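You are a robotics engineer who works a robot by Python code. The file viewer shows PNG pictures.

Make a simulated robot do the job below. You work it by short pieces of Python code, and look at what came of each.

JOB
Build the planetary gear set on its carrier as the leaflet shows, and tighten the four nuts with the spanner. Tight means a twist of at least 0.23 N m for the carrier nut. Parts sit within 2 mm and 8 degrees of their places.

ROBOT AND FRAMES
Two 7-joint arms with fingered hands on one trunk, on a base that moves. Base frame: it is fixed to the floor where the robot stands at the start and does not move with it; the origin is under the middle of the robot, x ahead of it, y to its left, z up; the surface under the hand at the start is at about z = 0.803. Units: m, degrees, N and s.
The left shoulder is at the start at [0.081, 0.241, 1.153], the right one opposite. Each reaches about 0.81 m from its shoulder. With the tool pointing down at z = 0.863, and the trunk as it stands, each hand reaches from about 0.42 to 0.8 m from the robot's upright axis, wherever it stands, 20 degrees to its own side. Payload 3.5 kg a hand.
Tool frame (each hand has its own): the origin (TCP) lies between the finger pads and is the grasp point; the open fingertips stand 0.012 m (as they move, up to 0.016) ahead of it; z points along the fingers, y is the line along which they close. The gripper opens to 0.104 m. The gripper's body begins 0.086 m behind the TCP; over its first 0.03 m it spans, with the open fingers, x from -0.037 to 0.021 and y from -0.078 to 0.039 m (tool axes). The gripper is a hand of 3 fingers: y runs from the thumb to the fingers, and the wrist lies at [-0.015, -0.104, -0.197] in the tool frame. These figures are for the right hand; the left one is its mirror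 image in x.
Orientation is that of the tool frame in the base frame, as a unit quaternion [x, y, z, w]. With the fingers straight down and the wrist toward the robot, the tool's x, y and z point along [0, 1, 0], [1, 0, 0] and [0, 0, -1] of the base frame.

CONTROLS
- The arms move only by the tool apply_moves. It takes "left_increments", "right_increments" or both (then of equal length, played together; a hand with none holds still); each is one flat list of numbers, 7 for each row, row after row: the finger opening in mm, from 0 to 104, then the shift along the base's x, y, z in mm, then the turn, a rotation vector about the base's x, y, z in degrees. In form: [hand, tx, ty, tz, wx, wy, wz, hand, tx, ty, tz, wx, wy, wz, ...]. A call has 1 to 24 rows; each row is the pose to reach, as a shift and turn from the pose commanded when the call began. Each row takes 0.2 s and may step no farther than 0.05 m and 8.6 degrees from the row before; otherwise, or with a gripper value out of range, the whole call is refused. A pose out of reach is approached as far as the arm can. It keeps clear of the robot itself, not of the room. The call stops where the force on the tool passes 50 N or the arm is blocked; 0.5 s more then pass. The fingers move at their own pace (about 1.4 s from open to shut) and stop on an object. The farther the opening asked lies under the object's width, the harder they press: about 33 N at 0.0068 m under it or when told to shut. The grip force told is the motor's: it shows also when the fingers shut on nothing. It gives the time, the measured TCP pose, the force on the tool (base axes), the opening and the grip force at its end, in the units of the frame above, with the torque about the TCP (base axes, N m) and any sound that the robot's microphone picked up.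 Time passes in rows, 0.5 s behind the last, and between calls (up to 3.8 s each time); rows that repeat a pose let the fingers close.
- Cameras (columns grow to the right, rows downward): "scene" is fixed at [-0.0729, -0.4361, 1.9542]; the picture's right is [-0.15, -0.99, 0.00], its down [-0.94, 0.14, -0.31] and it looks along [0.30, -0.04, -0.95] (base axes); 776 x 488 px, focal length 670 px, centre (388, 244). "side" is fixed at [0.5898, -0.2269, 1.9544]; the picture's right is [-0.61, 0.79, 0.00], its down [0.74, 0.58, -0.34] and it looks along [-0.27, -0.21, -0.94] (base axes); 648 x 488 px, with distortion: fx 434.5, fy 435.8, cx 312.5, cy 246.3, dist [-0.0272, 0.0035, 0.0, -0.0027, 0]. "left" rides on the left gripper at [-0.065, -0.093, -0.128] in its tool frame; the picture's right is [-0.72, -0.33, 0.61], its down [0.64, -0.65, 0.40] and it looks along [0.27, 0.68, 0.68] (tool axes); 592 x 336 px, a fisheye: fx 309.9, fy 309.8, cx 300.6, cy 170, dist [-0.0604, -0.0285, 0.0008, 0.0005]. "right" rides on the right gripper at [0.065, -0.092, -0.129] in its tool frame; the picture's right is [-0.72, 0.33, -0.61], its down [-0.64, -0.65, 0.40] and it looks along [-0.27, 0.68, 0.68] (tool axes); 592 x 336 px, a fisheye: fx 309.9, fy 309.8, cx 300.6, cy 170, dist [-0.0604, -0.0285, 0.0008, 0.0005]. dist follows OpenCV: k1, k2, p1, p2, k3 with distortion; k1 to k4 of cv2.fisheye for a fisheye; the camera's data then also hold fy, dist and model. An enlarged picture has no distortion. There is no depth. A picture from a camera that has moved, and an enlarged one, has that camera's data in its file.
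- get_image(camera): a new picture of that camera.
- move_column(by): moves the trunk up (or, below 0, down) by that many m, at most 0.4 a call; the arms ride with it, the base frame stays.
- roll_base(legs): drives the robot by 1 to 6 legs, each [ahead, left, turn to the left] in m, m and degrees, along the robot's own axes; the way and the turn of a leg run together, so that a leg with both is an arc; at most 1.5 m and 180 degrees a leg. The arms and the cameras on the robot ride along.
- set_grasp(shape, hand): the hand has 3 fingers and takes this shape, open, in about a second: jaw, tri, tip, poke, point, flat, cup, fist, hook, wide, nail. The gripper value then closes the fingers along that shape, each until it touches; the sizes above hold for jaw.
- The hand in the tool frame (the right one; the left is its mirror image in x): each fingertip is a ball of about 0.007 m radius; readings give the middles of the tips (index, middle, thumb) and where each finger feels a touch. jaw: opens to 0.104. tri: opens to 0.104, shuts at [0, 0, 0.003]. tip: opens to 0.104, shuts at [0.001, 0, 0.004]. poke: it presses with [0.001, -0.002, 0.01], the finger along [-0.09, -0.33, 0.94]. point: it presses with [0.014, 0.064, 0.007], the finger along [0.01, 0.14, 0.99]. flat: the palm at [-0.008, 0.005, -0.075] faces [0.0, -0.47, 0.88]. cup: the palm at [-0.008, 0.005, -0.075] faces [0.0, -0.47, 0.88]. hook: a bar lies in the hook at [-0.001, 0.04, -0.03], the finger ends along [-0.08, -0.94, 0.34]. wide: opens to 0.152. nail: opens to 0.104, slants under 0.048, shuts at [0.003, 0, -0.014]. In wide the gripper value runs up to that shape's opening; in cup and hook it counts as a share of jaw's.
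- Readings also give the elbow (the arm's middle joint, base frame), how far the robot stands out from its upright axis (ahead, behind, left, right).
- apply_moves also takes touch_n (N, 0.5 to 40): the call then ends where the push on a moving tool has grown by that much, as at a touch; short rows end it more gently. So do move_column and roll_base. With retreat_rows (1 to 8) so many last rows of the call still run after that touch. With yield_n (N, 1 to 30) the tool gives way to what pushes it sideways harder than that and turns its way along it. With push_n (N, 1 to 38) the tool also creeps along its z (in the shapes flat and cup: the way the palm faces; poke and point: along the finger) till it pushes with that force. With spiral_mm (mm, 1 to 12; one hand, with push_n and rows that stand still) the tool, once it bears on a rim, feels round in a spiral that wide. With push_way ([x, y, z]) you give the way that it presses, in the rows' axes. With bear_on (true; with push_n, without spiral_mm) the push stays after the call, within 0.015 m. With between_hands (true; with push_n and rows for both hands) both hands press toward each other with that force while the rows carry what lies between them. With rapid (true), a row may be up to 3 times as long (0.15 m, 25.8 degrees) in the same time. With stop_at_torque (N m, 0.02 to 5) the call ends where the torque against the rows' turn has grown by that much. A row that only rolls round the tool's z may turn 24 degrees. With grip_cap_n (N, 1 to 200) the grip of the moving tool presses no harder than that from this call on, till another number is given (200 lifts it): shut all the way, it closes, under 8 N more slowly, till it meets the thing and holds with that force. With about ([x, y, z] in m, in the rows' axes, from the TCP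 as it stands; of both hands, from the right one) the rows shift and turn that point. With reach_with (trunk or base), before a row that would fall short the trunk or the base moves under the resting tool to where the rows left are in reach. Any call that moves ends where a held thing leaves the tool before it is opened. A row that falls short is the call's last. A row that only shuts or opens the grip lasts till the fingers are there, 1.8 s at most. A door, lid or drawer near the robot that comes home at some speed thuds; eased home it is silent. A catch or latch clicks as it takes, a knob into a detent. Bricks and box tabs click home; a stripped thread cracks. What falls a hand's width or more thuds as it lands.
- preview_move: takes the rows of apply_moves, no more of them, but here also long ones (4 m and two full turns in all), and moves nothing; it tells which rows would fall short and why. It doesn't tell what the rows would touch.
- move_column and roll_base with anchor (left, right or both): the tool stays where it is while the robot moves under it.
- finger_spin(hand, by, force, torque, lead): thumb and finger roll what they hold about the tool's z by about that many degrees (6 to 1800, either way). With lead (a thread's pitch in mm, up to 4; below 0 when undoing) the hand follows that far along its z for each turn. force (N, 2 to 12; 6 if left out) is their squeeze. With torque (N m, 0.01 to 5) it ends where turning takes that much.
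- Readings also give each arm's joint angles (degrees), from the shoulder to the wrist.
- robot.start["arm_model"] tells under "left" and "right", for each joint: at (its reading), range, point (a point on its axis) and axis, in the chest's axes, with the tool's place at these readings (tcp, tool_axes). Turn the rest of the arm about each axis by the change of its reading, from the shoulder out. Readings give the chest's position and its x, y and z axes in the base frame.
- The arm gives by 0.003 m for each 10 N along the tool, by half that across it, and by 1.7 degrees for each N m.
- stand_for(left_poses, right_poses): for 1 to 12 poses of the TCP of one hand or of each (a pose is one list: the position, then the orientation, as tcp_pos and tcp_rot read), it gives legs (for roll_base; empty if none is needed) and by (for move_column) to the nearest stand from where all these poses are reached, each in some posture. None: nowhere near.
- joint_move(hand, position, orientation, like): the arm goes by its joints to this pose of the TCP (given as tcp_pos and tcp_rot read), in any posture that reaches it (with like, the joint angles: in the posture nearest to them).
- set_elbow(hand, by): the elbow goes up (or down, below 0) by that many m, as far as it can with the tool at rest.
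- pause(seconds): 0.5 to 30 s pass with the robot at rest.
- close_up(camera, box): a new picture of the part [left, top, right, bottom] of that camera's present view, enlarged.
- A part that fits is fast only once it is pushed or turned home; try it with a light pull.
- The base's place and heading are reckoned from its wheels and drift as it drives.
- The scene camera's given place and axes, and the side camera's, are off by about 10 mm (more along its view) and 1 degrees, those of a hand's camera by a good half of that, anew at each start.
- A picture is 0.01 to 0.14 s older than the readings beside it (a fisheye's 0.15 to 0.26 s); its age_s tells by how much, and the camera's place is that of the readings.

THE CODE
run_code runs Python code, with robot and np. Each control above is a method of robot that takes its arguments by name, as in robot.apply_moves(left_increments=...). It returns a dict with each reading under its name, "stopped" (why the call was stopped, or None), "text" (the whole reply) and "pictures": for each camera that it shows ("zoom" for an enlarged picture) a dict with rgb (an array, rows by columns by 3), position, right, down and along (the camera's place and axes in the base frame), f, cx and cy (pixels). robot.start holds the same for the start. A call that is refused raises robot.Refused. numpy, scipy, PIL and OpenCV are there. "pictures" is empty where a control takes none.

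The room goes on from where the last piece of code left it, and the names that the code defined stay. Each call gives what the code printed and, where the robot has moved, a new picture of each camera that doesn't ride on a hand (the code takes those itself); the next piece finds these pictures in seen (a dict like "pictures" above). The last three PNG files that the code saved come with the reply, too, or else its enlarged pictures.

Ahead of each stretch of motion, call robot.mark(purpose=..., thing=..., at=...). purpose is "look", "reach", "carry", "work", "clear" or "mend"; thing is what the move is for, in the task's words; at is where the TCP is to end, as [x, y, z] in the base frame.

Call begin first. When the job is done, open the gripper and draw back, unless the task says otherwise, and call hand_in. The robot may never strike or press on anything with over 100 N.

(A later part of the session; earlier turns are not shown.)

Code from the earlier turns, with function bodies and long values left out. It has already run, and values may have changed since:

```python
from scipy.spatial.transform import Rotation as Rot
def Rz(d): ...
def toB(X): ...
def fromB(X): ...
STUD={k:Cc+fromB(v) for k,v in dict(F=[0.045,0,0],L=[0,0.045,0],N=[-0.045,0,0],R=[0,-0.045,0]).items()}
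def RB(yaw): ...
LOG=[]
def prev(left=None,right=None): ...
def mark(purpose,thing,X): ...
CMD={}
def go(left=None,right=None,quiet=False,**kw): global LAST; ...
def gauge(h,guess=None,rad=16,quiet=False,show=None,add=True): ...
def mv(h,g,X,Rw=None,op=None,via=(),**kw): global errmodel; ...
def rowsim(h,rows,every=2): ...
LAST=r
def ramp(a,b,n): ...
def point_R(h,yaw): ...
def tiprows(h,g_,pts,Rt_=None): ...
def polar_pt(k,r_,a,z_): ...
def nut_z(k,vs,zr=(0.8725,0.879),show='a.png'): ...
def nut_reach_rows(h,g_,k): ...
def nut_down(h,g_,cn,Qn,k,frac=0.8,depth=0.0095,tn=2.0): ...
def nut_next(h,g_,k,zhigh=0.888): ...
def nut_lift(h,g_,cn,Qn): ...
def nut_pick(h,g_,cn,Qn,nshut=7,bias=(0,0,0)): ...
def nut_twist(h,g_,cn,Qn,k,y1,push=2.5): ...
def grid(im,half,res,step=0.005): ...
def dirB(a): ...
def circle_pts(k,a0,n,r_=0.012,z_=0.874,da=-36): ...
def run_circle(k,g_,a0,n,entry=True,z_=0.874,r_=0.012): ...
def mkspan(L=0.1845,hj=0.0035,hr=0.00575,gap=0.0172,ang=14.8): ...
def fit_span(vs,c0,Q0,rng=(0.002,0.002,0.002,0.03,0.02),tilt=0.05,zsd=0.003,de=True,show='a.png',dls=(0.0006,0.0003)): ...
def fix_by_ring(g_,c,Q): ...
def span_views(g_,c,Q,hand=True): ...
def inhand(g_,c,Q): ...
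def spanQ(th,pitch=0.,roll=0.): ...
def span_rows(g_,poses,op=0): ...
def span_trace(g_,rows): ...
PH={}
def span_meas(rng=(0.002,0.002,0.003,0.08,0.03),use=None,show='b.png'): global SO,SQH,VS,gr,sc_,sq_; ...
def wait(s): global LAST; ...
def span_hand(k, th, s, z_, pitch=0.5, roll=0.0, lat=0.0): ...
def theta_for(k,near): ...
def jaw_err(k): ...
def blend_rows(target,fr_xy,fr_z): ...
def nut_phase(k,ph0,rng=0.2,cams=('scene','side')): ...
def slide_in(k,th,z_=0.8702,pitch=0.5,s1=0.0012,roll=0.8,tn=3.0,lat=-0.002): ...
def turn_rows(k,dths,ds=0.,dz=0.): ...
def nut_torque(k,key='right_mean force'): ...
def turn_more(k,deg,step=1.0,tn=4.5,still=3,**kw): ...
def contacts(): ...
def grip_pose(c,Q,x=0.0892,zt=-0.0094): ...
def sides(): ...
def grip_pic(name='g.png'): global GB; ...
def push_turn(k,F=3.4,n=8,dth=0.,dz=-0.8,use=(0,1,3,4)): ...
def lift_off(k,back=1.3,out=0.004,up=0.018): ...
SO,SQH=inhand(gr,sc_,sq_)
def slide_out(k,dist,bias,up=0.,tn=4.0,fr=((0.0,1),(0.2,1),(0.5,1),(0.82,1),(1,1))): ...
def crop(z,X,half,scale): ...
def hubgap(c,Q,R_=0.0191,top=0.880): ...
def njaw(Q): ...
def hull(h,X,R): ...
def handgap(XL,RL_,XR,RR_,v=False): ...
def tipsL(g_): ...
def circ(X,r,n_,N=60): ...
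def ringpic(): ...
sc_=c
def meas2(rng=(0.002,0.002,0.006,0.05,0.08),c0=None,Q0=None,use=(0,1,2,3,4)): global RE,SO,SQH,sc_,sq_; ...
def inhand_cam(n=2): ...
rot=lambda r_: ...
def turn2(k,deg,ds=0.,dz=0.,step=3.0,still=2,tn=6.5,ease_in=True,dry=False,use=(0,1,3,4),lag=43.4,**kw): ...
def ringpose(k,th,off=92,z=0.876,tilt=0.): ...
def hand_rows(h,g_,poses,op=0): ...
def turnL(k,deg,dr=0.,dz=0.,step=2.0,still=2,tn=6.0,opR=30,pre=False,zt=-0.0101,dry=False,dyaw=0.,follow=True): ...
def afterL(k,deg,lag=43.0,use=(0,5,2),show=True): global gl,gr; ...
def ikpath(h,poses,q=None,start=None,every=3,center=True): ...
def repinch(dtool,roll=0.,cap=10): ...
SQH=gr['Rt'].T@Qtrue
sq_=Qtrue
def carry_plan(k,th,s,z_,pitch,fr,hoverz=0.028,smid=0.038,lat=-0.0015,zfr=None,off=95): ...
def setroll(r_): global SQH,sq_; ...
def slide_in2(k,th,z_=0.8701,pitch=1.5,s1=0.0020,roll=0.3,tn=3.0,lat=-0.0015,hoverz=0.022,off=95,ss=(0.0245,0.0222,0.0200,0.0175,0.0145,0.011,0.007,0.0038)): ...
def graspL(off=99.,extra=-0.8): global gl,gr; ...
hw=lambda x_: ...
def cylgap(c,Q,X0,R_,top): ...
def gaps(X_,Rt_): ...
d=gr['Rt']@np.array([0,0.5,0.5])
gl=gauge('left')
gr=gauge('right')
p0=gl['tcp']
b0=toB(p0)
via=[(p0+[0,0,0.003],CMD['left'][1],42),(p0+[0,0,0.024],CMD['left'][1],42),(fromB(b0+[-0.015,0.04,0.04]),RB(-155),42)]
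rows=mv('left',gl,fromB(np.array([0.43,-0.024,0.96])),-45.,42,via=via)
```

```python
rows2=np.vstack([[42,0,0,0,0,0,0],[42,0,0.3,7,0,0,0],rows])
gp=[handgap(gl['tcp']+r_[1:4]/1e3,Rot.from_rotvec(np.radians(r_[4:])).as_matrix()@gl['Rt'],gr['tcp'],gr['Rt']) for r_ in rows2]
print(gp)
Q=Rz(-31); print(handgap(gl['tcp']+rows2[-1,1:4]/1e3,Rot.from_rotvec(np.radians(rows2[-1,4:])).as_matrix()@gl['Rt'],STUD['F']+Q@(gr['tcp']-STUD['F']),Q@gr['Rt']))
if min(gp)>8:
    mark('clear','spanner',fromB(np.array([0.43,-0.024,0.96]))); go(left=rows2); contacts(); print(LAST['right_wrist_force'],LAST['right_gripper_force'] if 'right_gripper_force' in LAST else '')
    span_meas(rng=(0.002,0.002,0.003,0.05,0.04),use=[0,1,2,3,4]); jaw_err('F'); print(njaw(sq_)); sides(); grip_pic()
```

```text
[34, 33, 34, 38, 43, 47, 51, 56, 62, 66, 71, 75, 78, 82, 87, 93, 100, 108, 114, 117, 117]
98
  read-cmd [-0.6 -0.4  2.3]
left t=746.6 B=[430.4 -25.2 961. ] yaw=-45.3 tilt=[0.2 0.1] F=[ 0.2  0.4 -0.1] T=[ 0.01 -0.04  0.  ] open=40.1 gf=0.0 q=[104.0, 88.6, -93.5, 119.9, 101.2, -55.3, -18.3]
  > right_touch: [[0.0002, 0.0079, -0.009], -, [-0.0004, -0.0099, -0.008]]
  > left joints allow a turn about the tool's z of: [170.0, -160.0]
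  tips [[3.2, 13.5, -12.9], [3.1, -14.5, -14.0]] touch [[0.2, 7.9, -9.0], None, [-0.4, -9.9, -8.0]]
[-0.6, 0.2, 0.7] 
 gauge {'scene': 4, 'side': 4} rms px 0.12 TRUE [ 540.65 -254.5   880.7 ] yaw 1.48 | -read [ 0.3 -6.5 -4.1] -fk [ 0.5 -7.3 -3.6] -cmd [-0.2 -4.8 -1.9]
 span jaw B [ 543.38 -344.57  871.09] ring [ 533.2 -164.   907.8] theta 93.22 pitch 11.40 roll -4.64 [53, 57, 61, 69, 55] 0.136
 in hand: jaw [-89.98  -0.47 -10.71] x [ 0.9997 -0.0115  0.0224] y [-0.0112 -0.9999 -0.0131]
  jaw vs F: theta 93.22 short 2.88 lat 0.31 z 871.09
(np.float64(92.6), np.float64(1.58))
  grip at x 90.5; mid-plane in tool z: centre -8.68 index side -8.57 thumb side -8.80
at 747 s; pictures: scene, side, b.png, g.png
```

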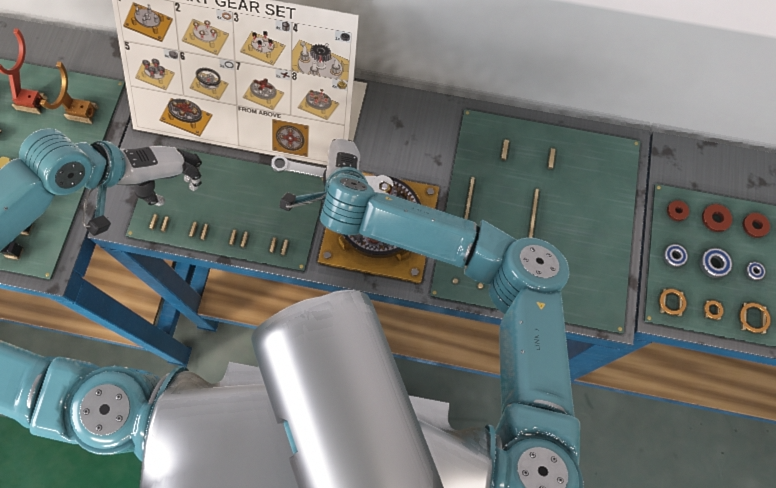

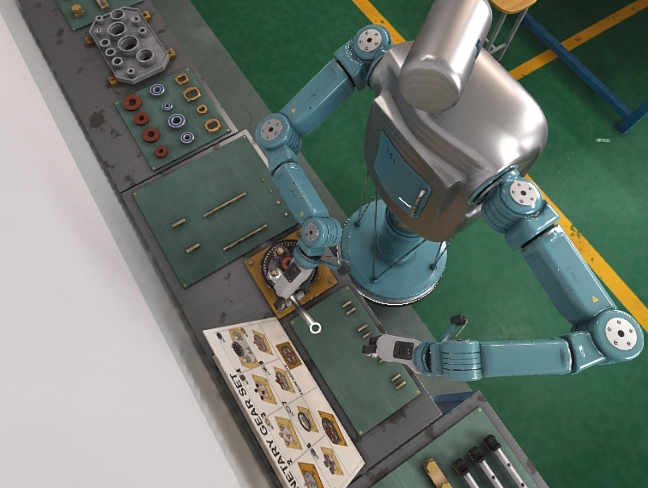

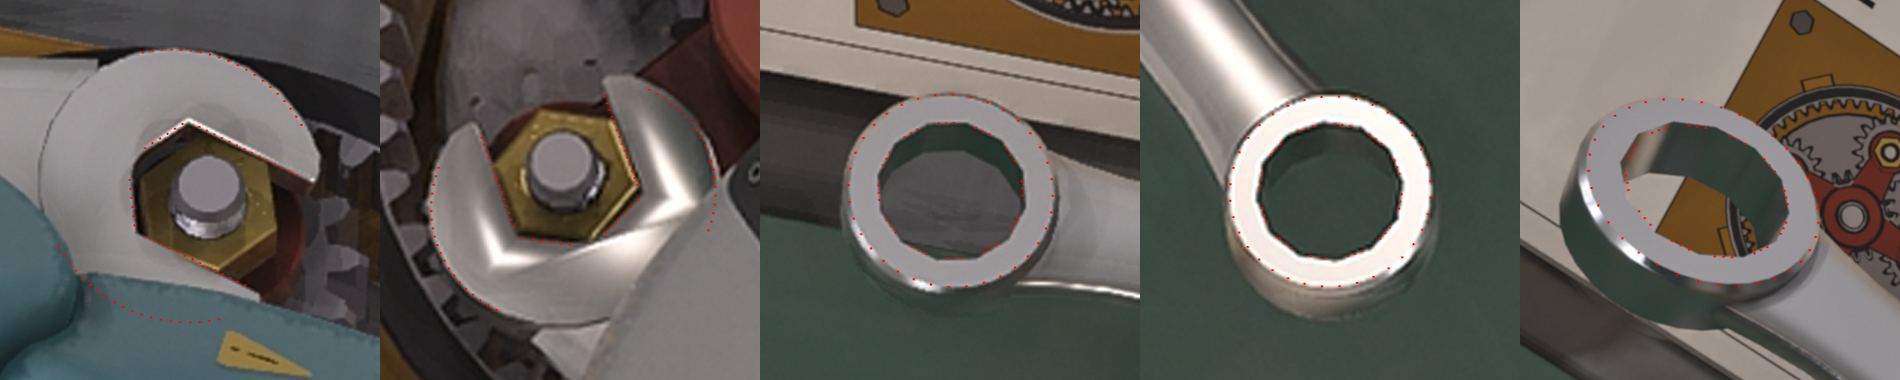

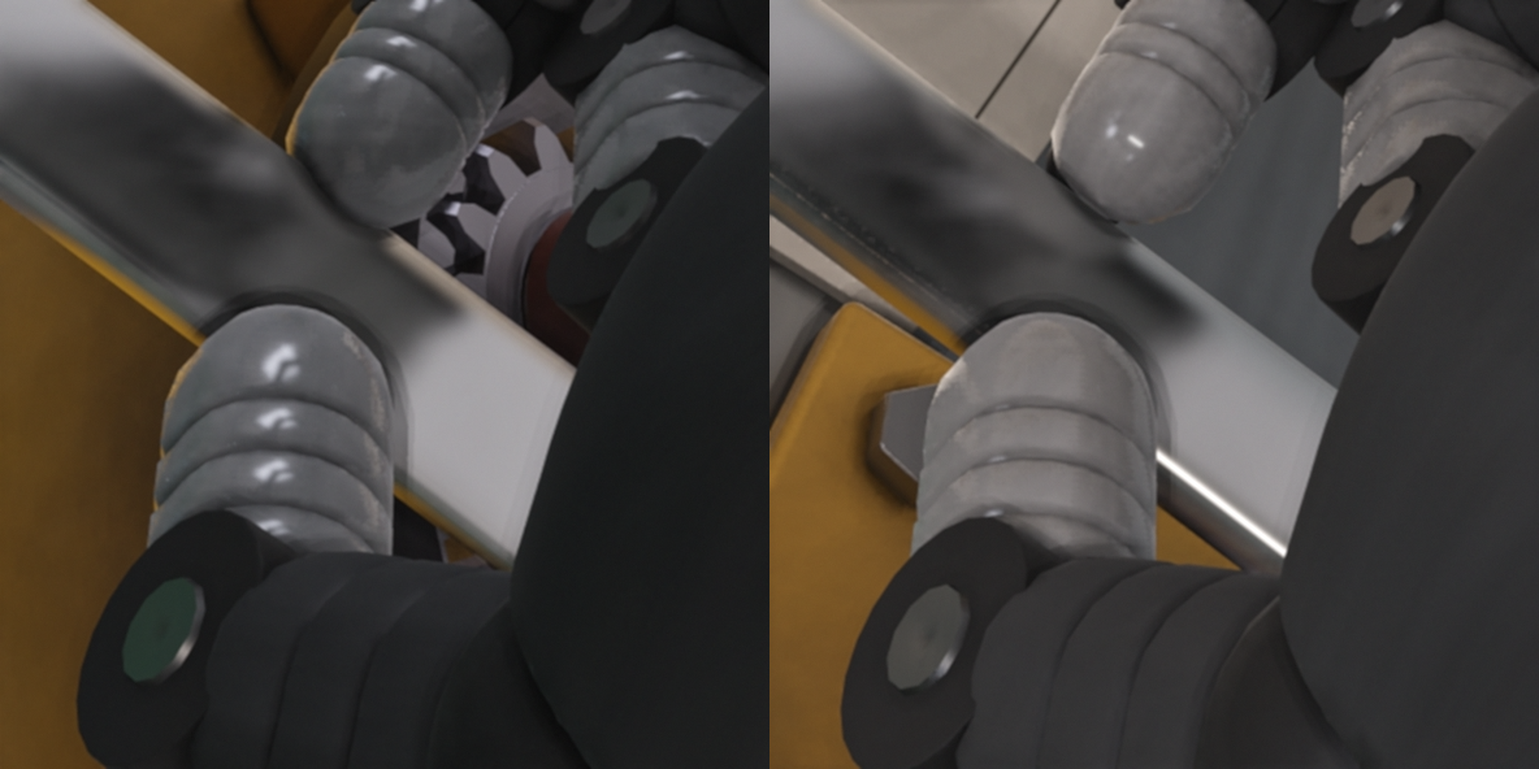

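```python
turn2('F',30,ds=0.0004,dz=0.0005,step=3.0,still=3,dry=True)
for dg in (26,28,30,32):
    Q=Rz(-dg); E_=STUD['F']+Q@(sc_+sq_@[0.1845,0,0]-STUD['F']); ang=np.radians(np.arange(0,360,10))
    P=np.array([E_+Q@sq_@[0.0132*np.cos(a_),0.0132*np.sin(a_),z_] for a_ in ang for z_ in(-0.0058,0.0058)]); PB=np.array([toB(p_) for p_ in P])
    print(dg,np.round(toB(E_)*1e3),'clear',np.round((0.594+0.58*(PB[:,2]-0.803)-PB[:,0]).min()*0.865*1e3,1))
```

```text
jaw vs F: theta 93.22 short 2.88 lat 0.31 z 871.09
   [ 77   3 -82  89  26 -80  89] [ 0.37 -0.58  1.04] 0.0
   [ 77  -1 -81  83  23 -86  96] [ 0.37 -0.56  1.04] 0.0
   [ 77  -6 -80  74  21 -91 102] [ 0.36 -0.53  1.05] 0.0
   [ 77  -9 -79  70  20 -93 105] [ 0.36 -0.52  1.05] 0.0
   [ 77  -9 -79  70  20 -93 105] [ 0.36 -0.52  1.05] 0.0
14 rows: every row is in reach
right fingertips at the last pose, as now bent (base frame): [[0.472, -0.454, 0.899], [0.443, -0.454, 0.937], [0.453, -0.433, 0.897]]
26 [ 614. -179.  908.] clear 20.9
28 [ 620. -181.  908.] clear 15.9
30 [ 626. -184.  908.] clear 10.9
32 [ 632. -187.  908.] clear 6.1
at 747 s; pictures: scene, side
```

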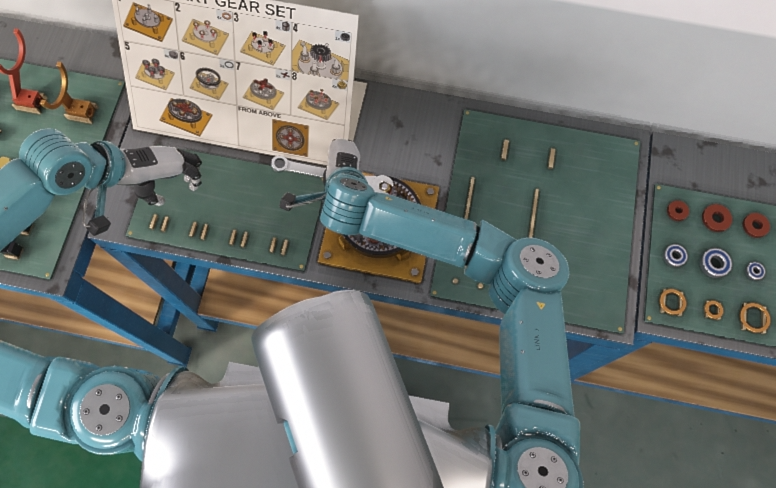

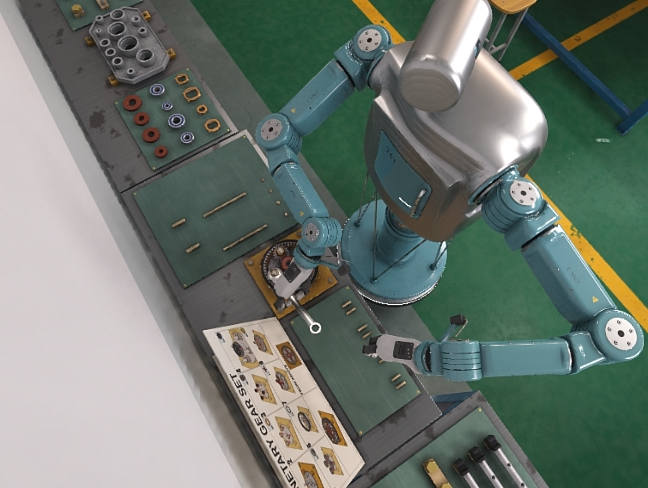

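```python
ph=turn2('F',28,ds=0.0004,dz=0.0006,step=3.0,still=3,use=(0,1,2,3,4),lag=102.5)
print('past finger-tight',(PH['F']-ph)%60)
```

```text
jaw vs F: theta 93.22 short 2.88 lat 0.31 z 871.09
  read-cmd [-1.3  0.2  1.9]
right t=749.6 B=[ 583.9 -266.2  881.5] yaw=-26.3 tilt=[  9.5 -10.6] F=[-2.5  0.1  0.2] T=[ 0.01 -0.02 -0.01] open=11.0 gf=11.9 q=[82.4, -7.7, -85.9, 71.2, 27.6, -90.4, 109.0]
  > right_touch: [[-0.0014, 0.008, -0.0079], -, [-0.0002, -0.0106, -0.0073]]
  > right joints allow a turn about the tool's z of: [30.0, -80.0]
  tips [[3.2, 13.5, -12.9], [3.1, -14.5, -14.0]] touch [[-1.4, 8.0, -7.9], None, [-0.2, -10.6, -7.3]]
 gauge {'scene': 4, 'side': 4} rms px 0.15 TRUE [ 584.1  -265.49  880.81] yaw -26.33 | -read [ 0.7 -5.3 -4.4] -fk [ 0.4 -6.  -4.1] -cmd [-0.6 -5.1 -2.5]
 span jaw B [ 543.22 -346.1   872.71] ring [ 620.4 -182.1  907.4] theta 64.79 pitch 10.78 roll -4.04 [29, 64, 65, 70, 52] 0.115
 in hand: jaw [-89.78  -1.64 -13.08] x [ 0.9991 -0.0017  0.0426] y [-0.0007 -0.9997 -0.0234]
  jaw vs F: theta 64.79 short 1.40 lat -0.23 z 872.71
(np.float64(64.31), np.float64(1.16))
  grip at x 90.4; mid-plane in tool z: centre -9.23 index side -9.03 thumb side -9.43
 nut F [-0.03 -0.16 -6.36] phase 21.66 ([5, 43], 0.163)
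  mean [-2.18, 0.87, 0.05]
  force tang 2.13 radial -0.99 z 0.05; r x F 0.195 + T -0.01 = 0.185 N m
past finger-tight 58.839957761593666
at 750 s; pictures: scene, side, b.png, g.png
```

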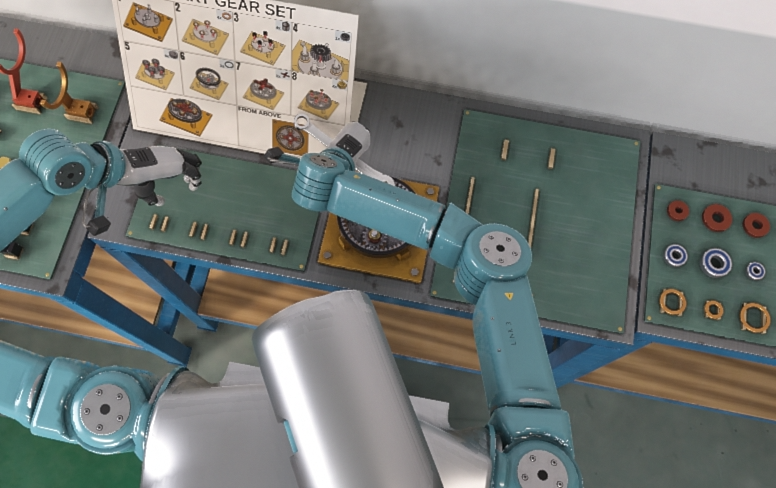

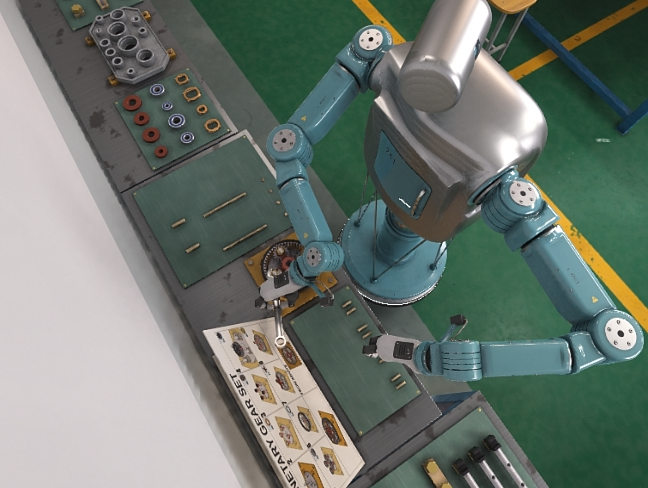

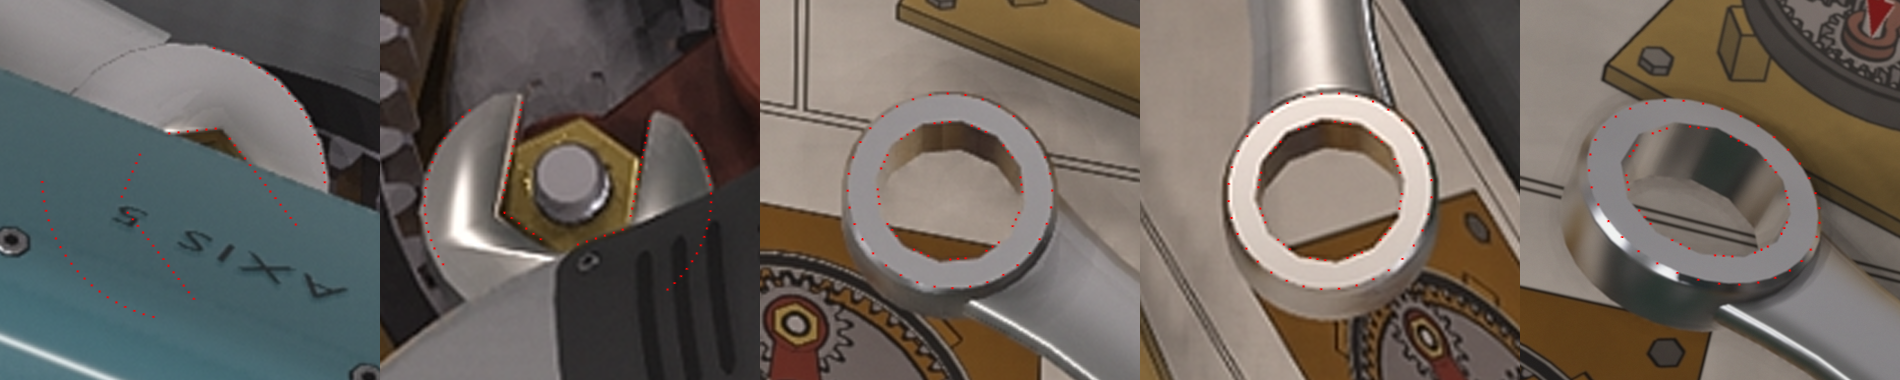

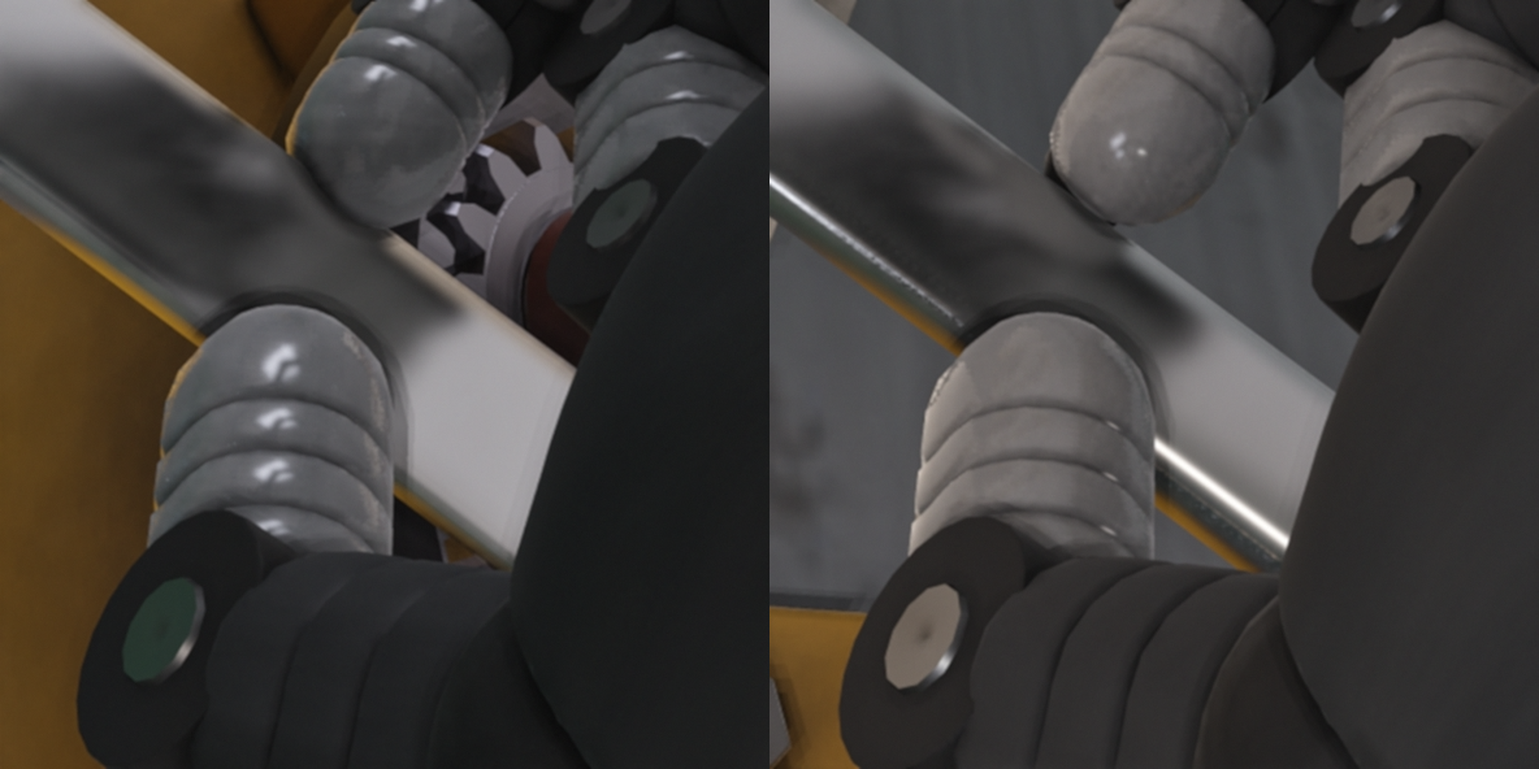

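```python
print(LAST['text'][:1500])
out=[]
for i,l in enumerate(LOG):
    t=l.get('time',l.get('t'))
    for h in ('right','left'):
        if h+'_mean force' in l and t is not None and t>480:
            p=np.array(l[h+'_tcp_pos']); F=np.array(l[h+'_mean force']); 
            if np.linalg.norm(F[:2])>0.9: print(i,round(t,1),h,np.round(toB(p)*1e3),np.round(toB(F),2),np.round(toB(np.array(l[h+'_wrist_force'])),1),l['stopped'])
```

```text
clock: 749.6
left_tcp_pos: [0.3959, -0.164, 0.9647]
left_tcp_rot: [0.976, 0.216, 0.0, -0.002]
left_wrist_force: [0.2, -0.4, 0.4]
left_mean force: [0.11, 0.13, -0.23]
left_ft_torque: [-0.01, 0.01, 0.01]
left_opening: 0.0401
left_finger_force: 0.1
left_shape: jaw
left_fingertips: [[-0.0066, 0.0284, 0.0037], [0.0116, 0.0278, 0.0036], [-0.0002, -0.0286, 0.0027]]
left_joint angles: [104.2, 88.7, -93.4, 120.0, 101.4, -55.5, -18.3]
left_elbow: [0.1625, 0.1327, 1.1548]
right_tcp_pos: [0.4609, -0.4423, 0.8852]
right_tcp_rot: [0.918, 0.376, 0.124, 0.0]
right_wrist_force: [-2.3, 0.9, 0.2]
right_mean force: [-2.18, 0.87, 0.05]
right_ft_torque: [0.0, -0.02, -0.01]
right_opening: 0.011
right_finger_force: 11.9
right_shape: nail
right_fingertips: [[0.0032, 0.0135, -0.0129], [-0.0082, -0.0016, -0.0571], [0.0031, -0.0145, -0.014]]
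right_touch: [[-0.0014, 0.008, -0.0079], -, [-0.0002, -0.0106, -0.0073]]
right_joint angles: [82.4, -7.7, -85.9, 71.2, 27.6, -90.4, 109.0]
right_elbow: [0.1678, -0.6215, 1.0681]
right joints allow a turn about the tool's z of: [30.0, -80.0]
trunk travel left (down, up): [-0.253, 0.502]
robot x, y, heading: [-0.124, -0.3384, -18.8]
stands out: [0.63, 0.24, 0.605, 0.3]
chest position: [-0.062, -0.3619, 1.1591]
chest axes: [[0.9332, -0.3175, -0.1685], [0.3222, 0.9467, 0.0], [0.1595, -0.0543, 0.9857]]
at 750 s; pictures: none, as the robot has not moved
```

```python
for i,l in enumerate(LOG):
    t=l.get('clock')
    for h in ('right','left'):
        if h+'_mean force' in l and t is not None and t>480:
            p=np.array(l[h+'_tcp_pos']); F=np.array(l[h+'_mean force']); 
            if np.linalg.norm(F[:2])>0.9:
                tq={k:(round(np.degrees(np.arctan2(*toB(p-STUD[k])[[1,0]]))%360),round(np.cross(p+[0,-0.006,0]-STUD[k],F)[2],3)) for k in 'RNLF' if abs(np.linalg.norm((p-STUD[k])[:2])-(0.09 if h=='right' else 0.185))<0.012}
                print(i,round(t,1),h,np.round(toB(p)*1e3),np.round(toB(F),2),np.round(toB(np.array(l[h+'_wrist_force'])),1),tq,l['stopped'], 'push' if 'push' in l['text'] else '')
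```

```text
201 587.7 right [ 725. -583.  800.] [-0.91 -0.37  3.39] [-0.4 -0.5  2.5] {} None 
216 619.2 right [ 409. -396.  867.] [-0.13 -1.82 -1.61] [-0.6 -0.7 -2.2] {'R': (182, np.float64(0.156))} None 
218 622.2 right [ 407. -390.  868.] [ 0.36 -1.6  -1.21] [-0.1 -2.3 -1.2] {'R': (178, np.float64(0.143))} None 
224 632.1 right [ 408. -355.  865.] [-2.36 -2.36 -1.66] [-2.3 -3.1 -1.8] {'R': (157, np.float64(0.281))} None 
225 633.6 right [ 411. -352.  865.] [ 0.31 -1.06 -1.27] [-0.  -0.5 -0.9] {'R': (155, np.float64(0.079)), 'L': (210, np.float64(0.107))} None 
240 661.1 right [ 409. -354.  917.] [ 0.51 -1.95  1.11] [ 0.4 -2.   1.1] {'R': (157, np.float64(0.152))} None 
240 661.1 left [ 333. -337.  984.] [-0.24  0.94  0.03] [-0.9  0.8 -0.4] {'R': (161, np.float64(-0.141))} None 
247 677.1 right [ 387. -277.  867.] [ 1.28 -3.23 -1.48] [ 0.9 -2.5 -1.4] {'N': (133, np.float64(0.122))} None 
250 686.6 left [ 369. -170.  879.] [-2.3   1.04  0.01] [-2.5  1.6  0.2] {'N': (115, np.float64(0.308)), 'L': (134, np.float64(0.158))} None 
251 689.9 left [ 418. -155.  881.] [-2.48  2.   -0.23] [-2.1  1.6 -0.7] {'N': (100, np.float64(0.4))} None 
258 711.8 left [ 427. -121.  881.] [-1.63  1.1  -0.05] [-1.8  0.8 -0.4] {'L': (111, np.float64(0.211))} None 
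259 716.0 left [ 504. -106.  881.] [-1.7  -1.11  0.26] [-1.6 -1.7 -0.9] {'L': (88, np.float64(0.315))} None 
272 749.6 right [ 583. -260.  885.] [-2.35  0.08  0.05] [-2.5  0.1  0.2] {'L': (26, np.float64(0.093)), 'F': (65, np.float64(0.195))} None
at 750 s; pictures: none, as the robot has not moved
```

```python
tq=push_turn('F',F=3.3,n=6,use=(0,1,2,3,4)); print(njaw(sq_)); grip_pic()
print([l for l in LAST['text'].split('\n') if 'push' in l or 'went' in l or 'sound' in l])
```

```text
(resync)
  read-cmd [ 0.3 -0.4  0.6]
right t=751.0 B=[ 585.5 -266.7  880. ] yaw=-26.3 tilt=[  9.6 -10.6] F=[-3.3  0.3 -0.2] T=[ 0.02 -0.03 -0.02] open=11.0 gf=11.4 q=[82.5, -7.7, -85.8, 70.9, 27.6, -90.3, 108.9]
  > right_touch: [[-0.0017, 0.0083, -0.0085], -, [0.0, -0.0097, -0.007]]
  > right joints allow a turn about the tool's z of: [30.0, -80.0]
  tips [[3.2, 13.5, -12.9], [3.1, -14.5, -14.0]] touch [[-1.7, 8.3, -8.5], None, [0.0, -9.7, -7.0]]
  last 3.08
 gauge {'scene': 4, 'side': 4} rms px 0.16 TRUE [ 585.25 -266.13  880.75] yaw -26.35 | -read [ 0.3 -5.3 -3.2] -fk [-0.3 -5.8 -5. ] -cmd [-0.  -5.6 -4.1]
 span jaw B [ 543.17 -346.18  873.09] ring [ 622.8 -183.3  907.2] theta 63.96 pitch 10.61 roll -3.63 [27, 58, 65, 70, 52] 0.121
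 in hand: jaw [-89.69  -2.88 -13.58] x [0.9989 0.0118 0.0462] y [ 0.0131 -0.9995 -0.0271]
  jaw vs F: theta 63.96 short 1.30 lat -0.25 z 873.09
 nut F [ 0.15  0.27 -5.15] phase 19.64 ([4, 40], 0.153)
  grip at x 90.3; mid-plane in tool z: centre -9.40 index side -9.17 thumb side -9.63
  force tang 2.27 radial -0.87 z -0.19; r x F 0.208 + T -0.02 = 0.188 N m
(np.float64(63.57), np.float64(0.8))
[]
at 751 s; pictures: scene, side, b.png, g.png
```

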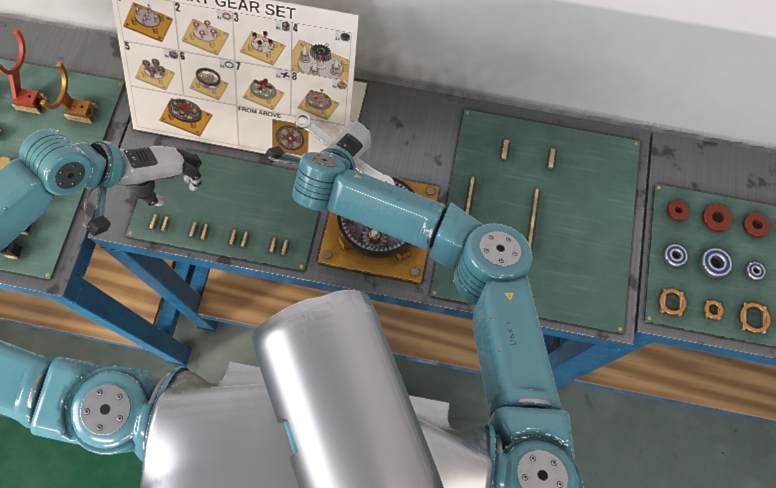

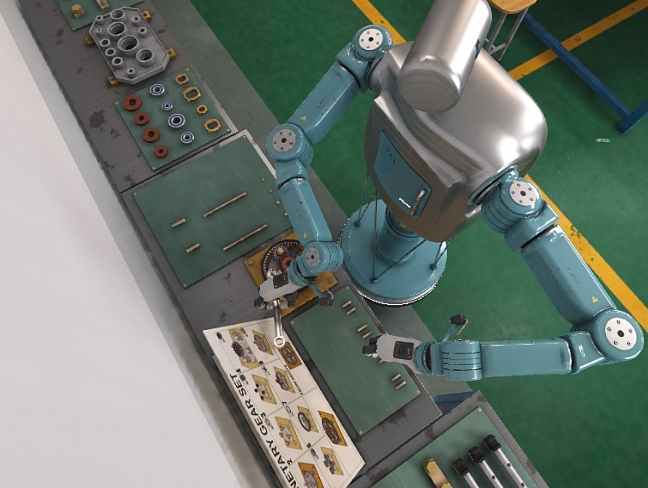

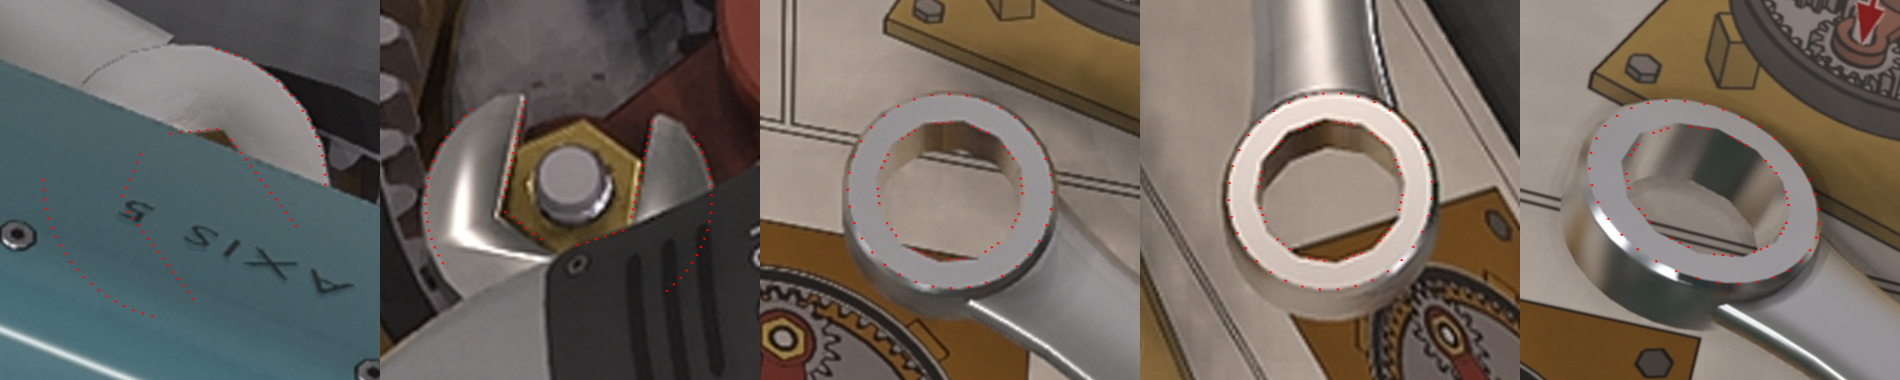

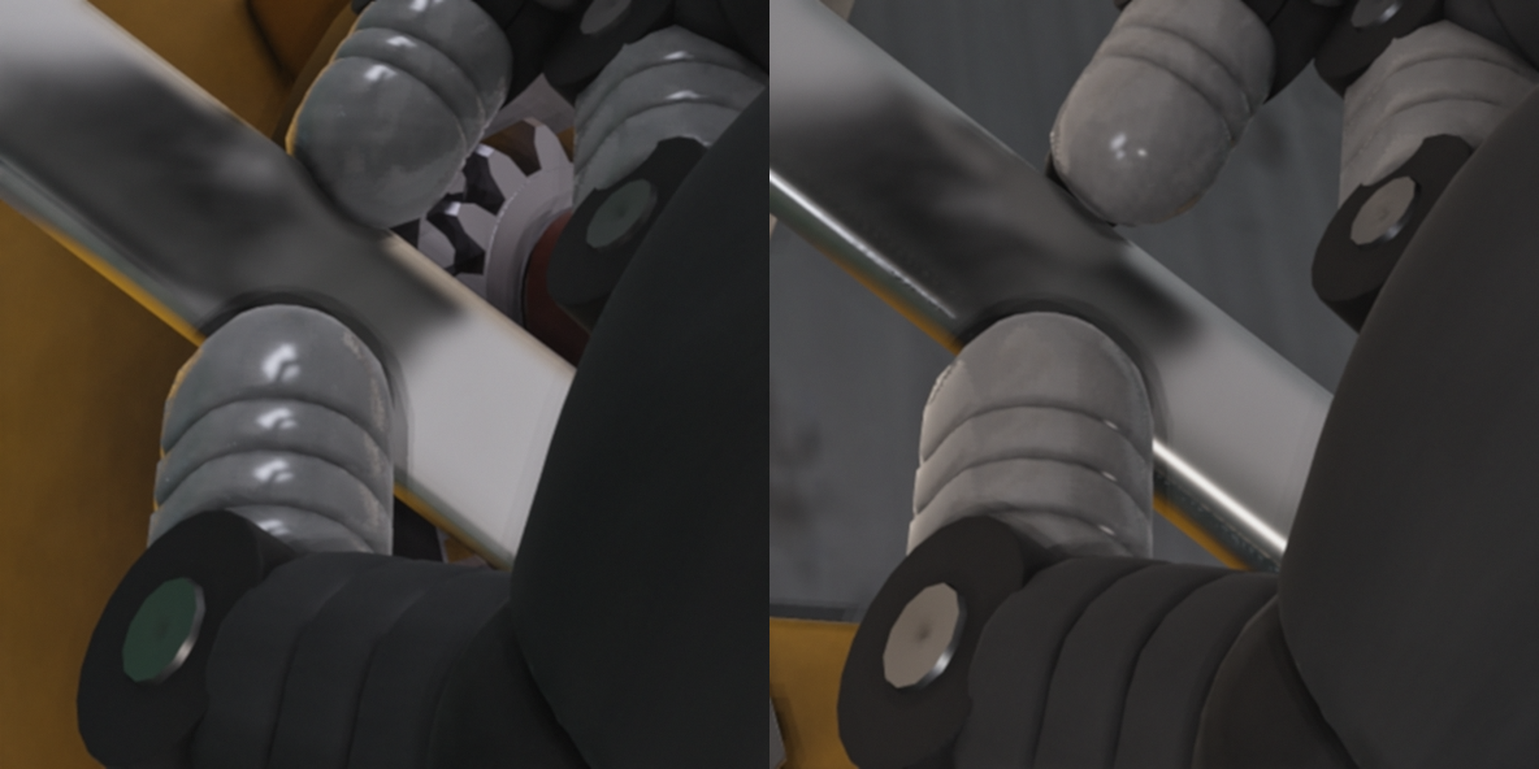

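```python
for h in ('right','left'):
    A=np.array([np.r_[l['clock'],toB(np.array(l[h+'_wrist_force'])),l[h+'_ft_torque']] for l in LOG if h+'_wrist_force' in l and l['clock']>300 and all(x is None or (isinstance(x,str)) for x in (l.get(h+'_touch') or [None]))])
    print(h,len(A),np.round(np.median(A[:,1:],0),3),np.round(A[:,1:].std(0),3))
    for t0,t1 in ((300,450),(450,600),(600,700),(700,760)):
        m=(A[:,0]>t0)&(A[:,0]<=t1)
        if m.sum(): print('  ',t0,m.sum(),np.round(A[m,1:].mean(0),2))
for l in LOG[-22:]:
    print(round(l['clock'],1),np.round(toB(np.array(l['right_wrist_force'])),1),None if 'right_mean force' not in l else np.round(toB(np.array(l['right_mean force'])),2),l['right_ft_torque'],l['right_opening'])
```

```text
right 54 [-0.096  0.043  0.1    0.    -0.005  0.   ] [0.492 0.553 0.533 0.02  0.022 0.021]
   300 19 [-0.21  0.11 -0.09  0.   -0.01 -0.01]
   450 23 [-0.1   0.05  0.08 -0.    0.    0.01]
   600 7 [-0.02  0.19  0.4  -0.01 -0.01  0.  ]
   700 5 [ 0.26 -0.14 -0.2  -0.01 -0.02 -0.01]
left 102 [-0.03  -0.015  0.     0.     0.     0.   ] [0.56  0.463 0.449 0.017 0.022 0.022]
   300 18 [ 0.06 -0.27  0.1   0.    0.   -0.01]
   450 45 [-0.04  0.13 -0.01  0.   -0.01  0.  ]
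   600 32 [-0.01  0.01 -0.07 -0.    0.01 -0.  ]
   700 7 [ 0.23 -0.01 -0.1  -0.01  0.   -0.01]
691.2 [-0.1  0.4  0.2] [ 0.38  0.09 -0.27] [0.03, -0.04, -0.01] 0.0201
693.1 [-1.1  0.2  1.1] None [0.02, 0.02, -0.02] 0.0118
695.2 [ 0.5 -1.3 -1.3] None [0.0, 0.03, 0.08] 0.0112
699.3 [-0.1 -0.3 -1.3] None [0.0, 0.0, -0.02] 0.0113
701.6 [-0.8 -0.4 -0.8] None [0.03, -0.02, 0.03] 0.0113
703.9 [-0.4 -0.6 -1.3] None [-0.01, 0.01, 0.01] 0.0113
711.8 [ 0.4 -0.2 -0.6] [ 0.5  -0.07  0.24] [0.01, -0.03, -0.02] 0.0304
716.0 [ 0.5 -0.2 -0.6] [ 0.15 -0.34  0.22] [-0.02, 0.0, -0.02] 0.0259
717.8 [ 0.3 -0.2 -0.1] [-0.42  0.18 -0.3 ] [-0.01, -0.01, -0.03] 0.0205
719.3 [-1.5  0.1  0.6] None [0.02, 0.0, 0.01] 0.0139
721.4 [-1.3 -1.5 -0.6] None [0.01, -0.05, 0.04] 0.013
725.2 [-0.3 -1.  -1.2] None [0.03, 0.02, 0.0] 0.0128
726.2 [ 0.5 -0.3 -1.8] None [0.0, 0.0, -0.01] 0.0128
728.2 [-0.8  0.7 -0.4] None [0.04, 0.01, 0.04] 0.0128
730.8 [-1.2  0.9 -1.6] None [-0.05, 0.03, -0.05] 0.0136
736.6 [-0.7  0.1  0.4] [ 0.46  0.02 -0.1 ] [-0.01, -0.02, 0.03] 0.0292
738.6 [1.6 1.  1.7] None [-0.02, 0.01, 0.03] 0.0116
739.8 [ 0.8 -0.1 -0.1] None [0.0, -0.04, -0.02] 0.019
741.2 [ 1.2 -0.   1.9] None [-0.02, 0.02, -0.01] 0.0129
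746.6 [-0.6 -0.   0.7] None [0.01, 0.01, 0.03] 0.0116
749.6 [-2.5  0.1  0.2] [-2.35  0.08  0.05] [0.0, -0.02, -0.01] 0.011
751.0 [-3.3  0.3 -0.2] [-2.41  0.29 -0.19] [0.01, -0.04, -0.02] 0.011
at 751 s; pictures: none, as the robot has not moved
```

```python
th0=jaw_err('F')[0]
tq=push_turn('F',F=4.0,n=7,dth=2.,use=(0,1,2,3,4)); print(njaw(sq_)); grip_pic()
```

```text
jaw vs F: theta 63.96 short 1.30 lat -0.25 z 873.09
  (resync)
  read-cmd [ 2.8 -1.  -0.3]
right t=752.9 B=[ 588.4 -267.4  880.6] yaw=-26.3 tilt=[  9.6 -10.6] F=[-3.7 -0.8  1.1] T=[ 0.06  0.   -0.03] open=10.8 gf=11.9 q=[82.5, -7.6, -85.7, 70.5, 27.6, -89.9, 108.6]
  > right_touch: [[-0.0013, 0.0067, -0.0078], -, [-0.0001, -0.0096, -0.0073]]
  > right joints allow a turn about the tool's z of: [30.0, -80.0]
  tips [[2.5, 12.4, -13.0], [3.1, -16.4, -14.0]] touch [[-1.3, 6.7, -7.8], None, [-0.1, -9.6, -7.3]]
  last 2.82
 gauge {'scene': 4, 'side': 4} rms px 0.1 TRUE [ 587.69 -267.44  880.69] yaw -26.33 | -read [-0.3 -5.9 -3.8] -fk [-0.2 -6.  -4.7] -cmd [-0.3 -5.9 -4.3]
 span jaw B [ 543.29 -346.2   872.83] ring [ 627.9 -185.7  906.5] theta 62.21 pitch 10.45 roll -4.83 [20, 52, 68, 71, 36] 0.122
 in hand: jaw [-89.56  -5.57 -13.58] x [0.9978 0.0418 0.0516] y [ 0.0417 -0.9991  0.0017]
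  jaw vs F: theta 62.21 short 1.36 lat -0.18 z 872.83
 nut F [-0.09  0.01 -6.2 ] phase 20.04 ([4, 37], 0.102)
  grip at x 90.3; mid-plane in tool z: centre -8.92 index side -8.93 thumb side -8.90
  force tang 2.50 radial -0.95 z -0.09; r x F 0.229 + T -0.03 = 0.199 N m
(np.float64(61.58), np.float64(2.01))
at 753 s; pictures: scene, side, b.png, g.png
```

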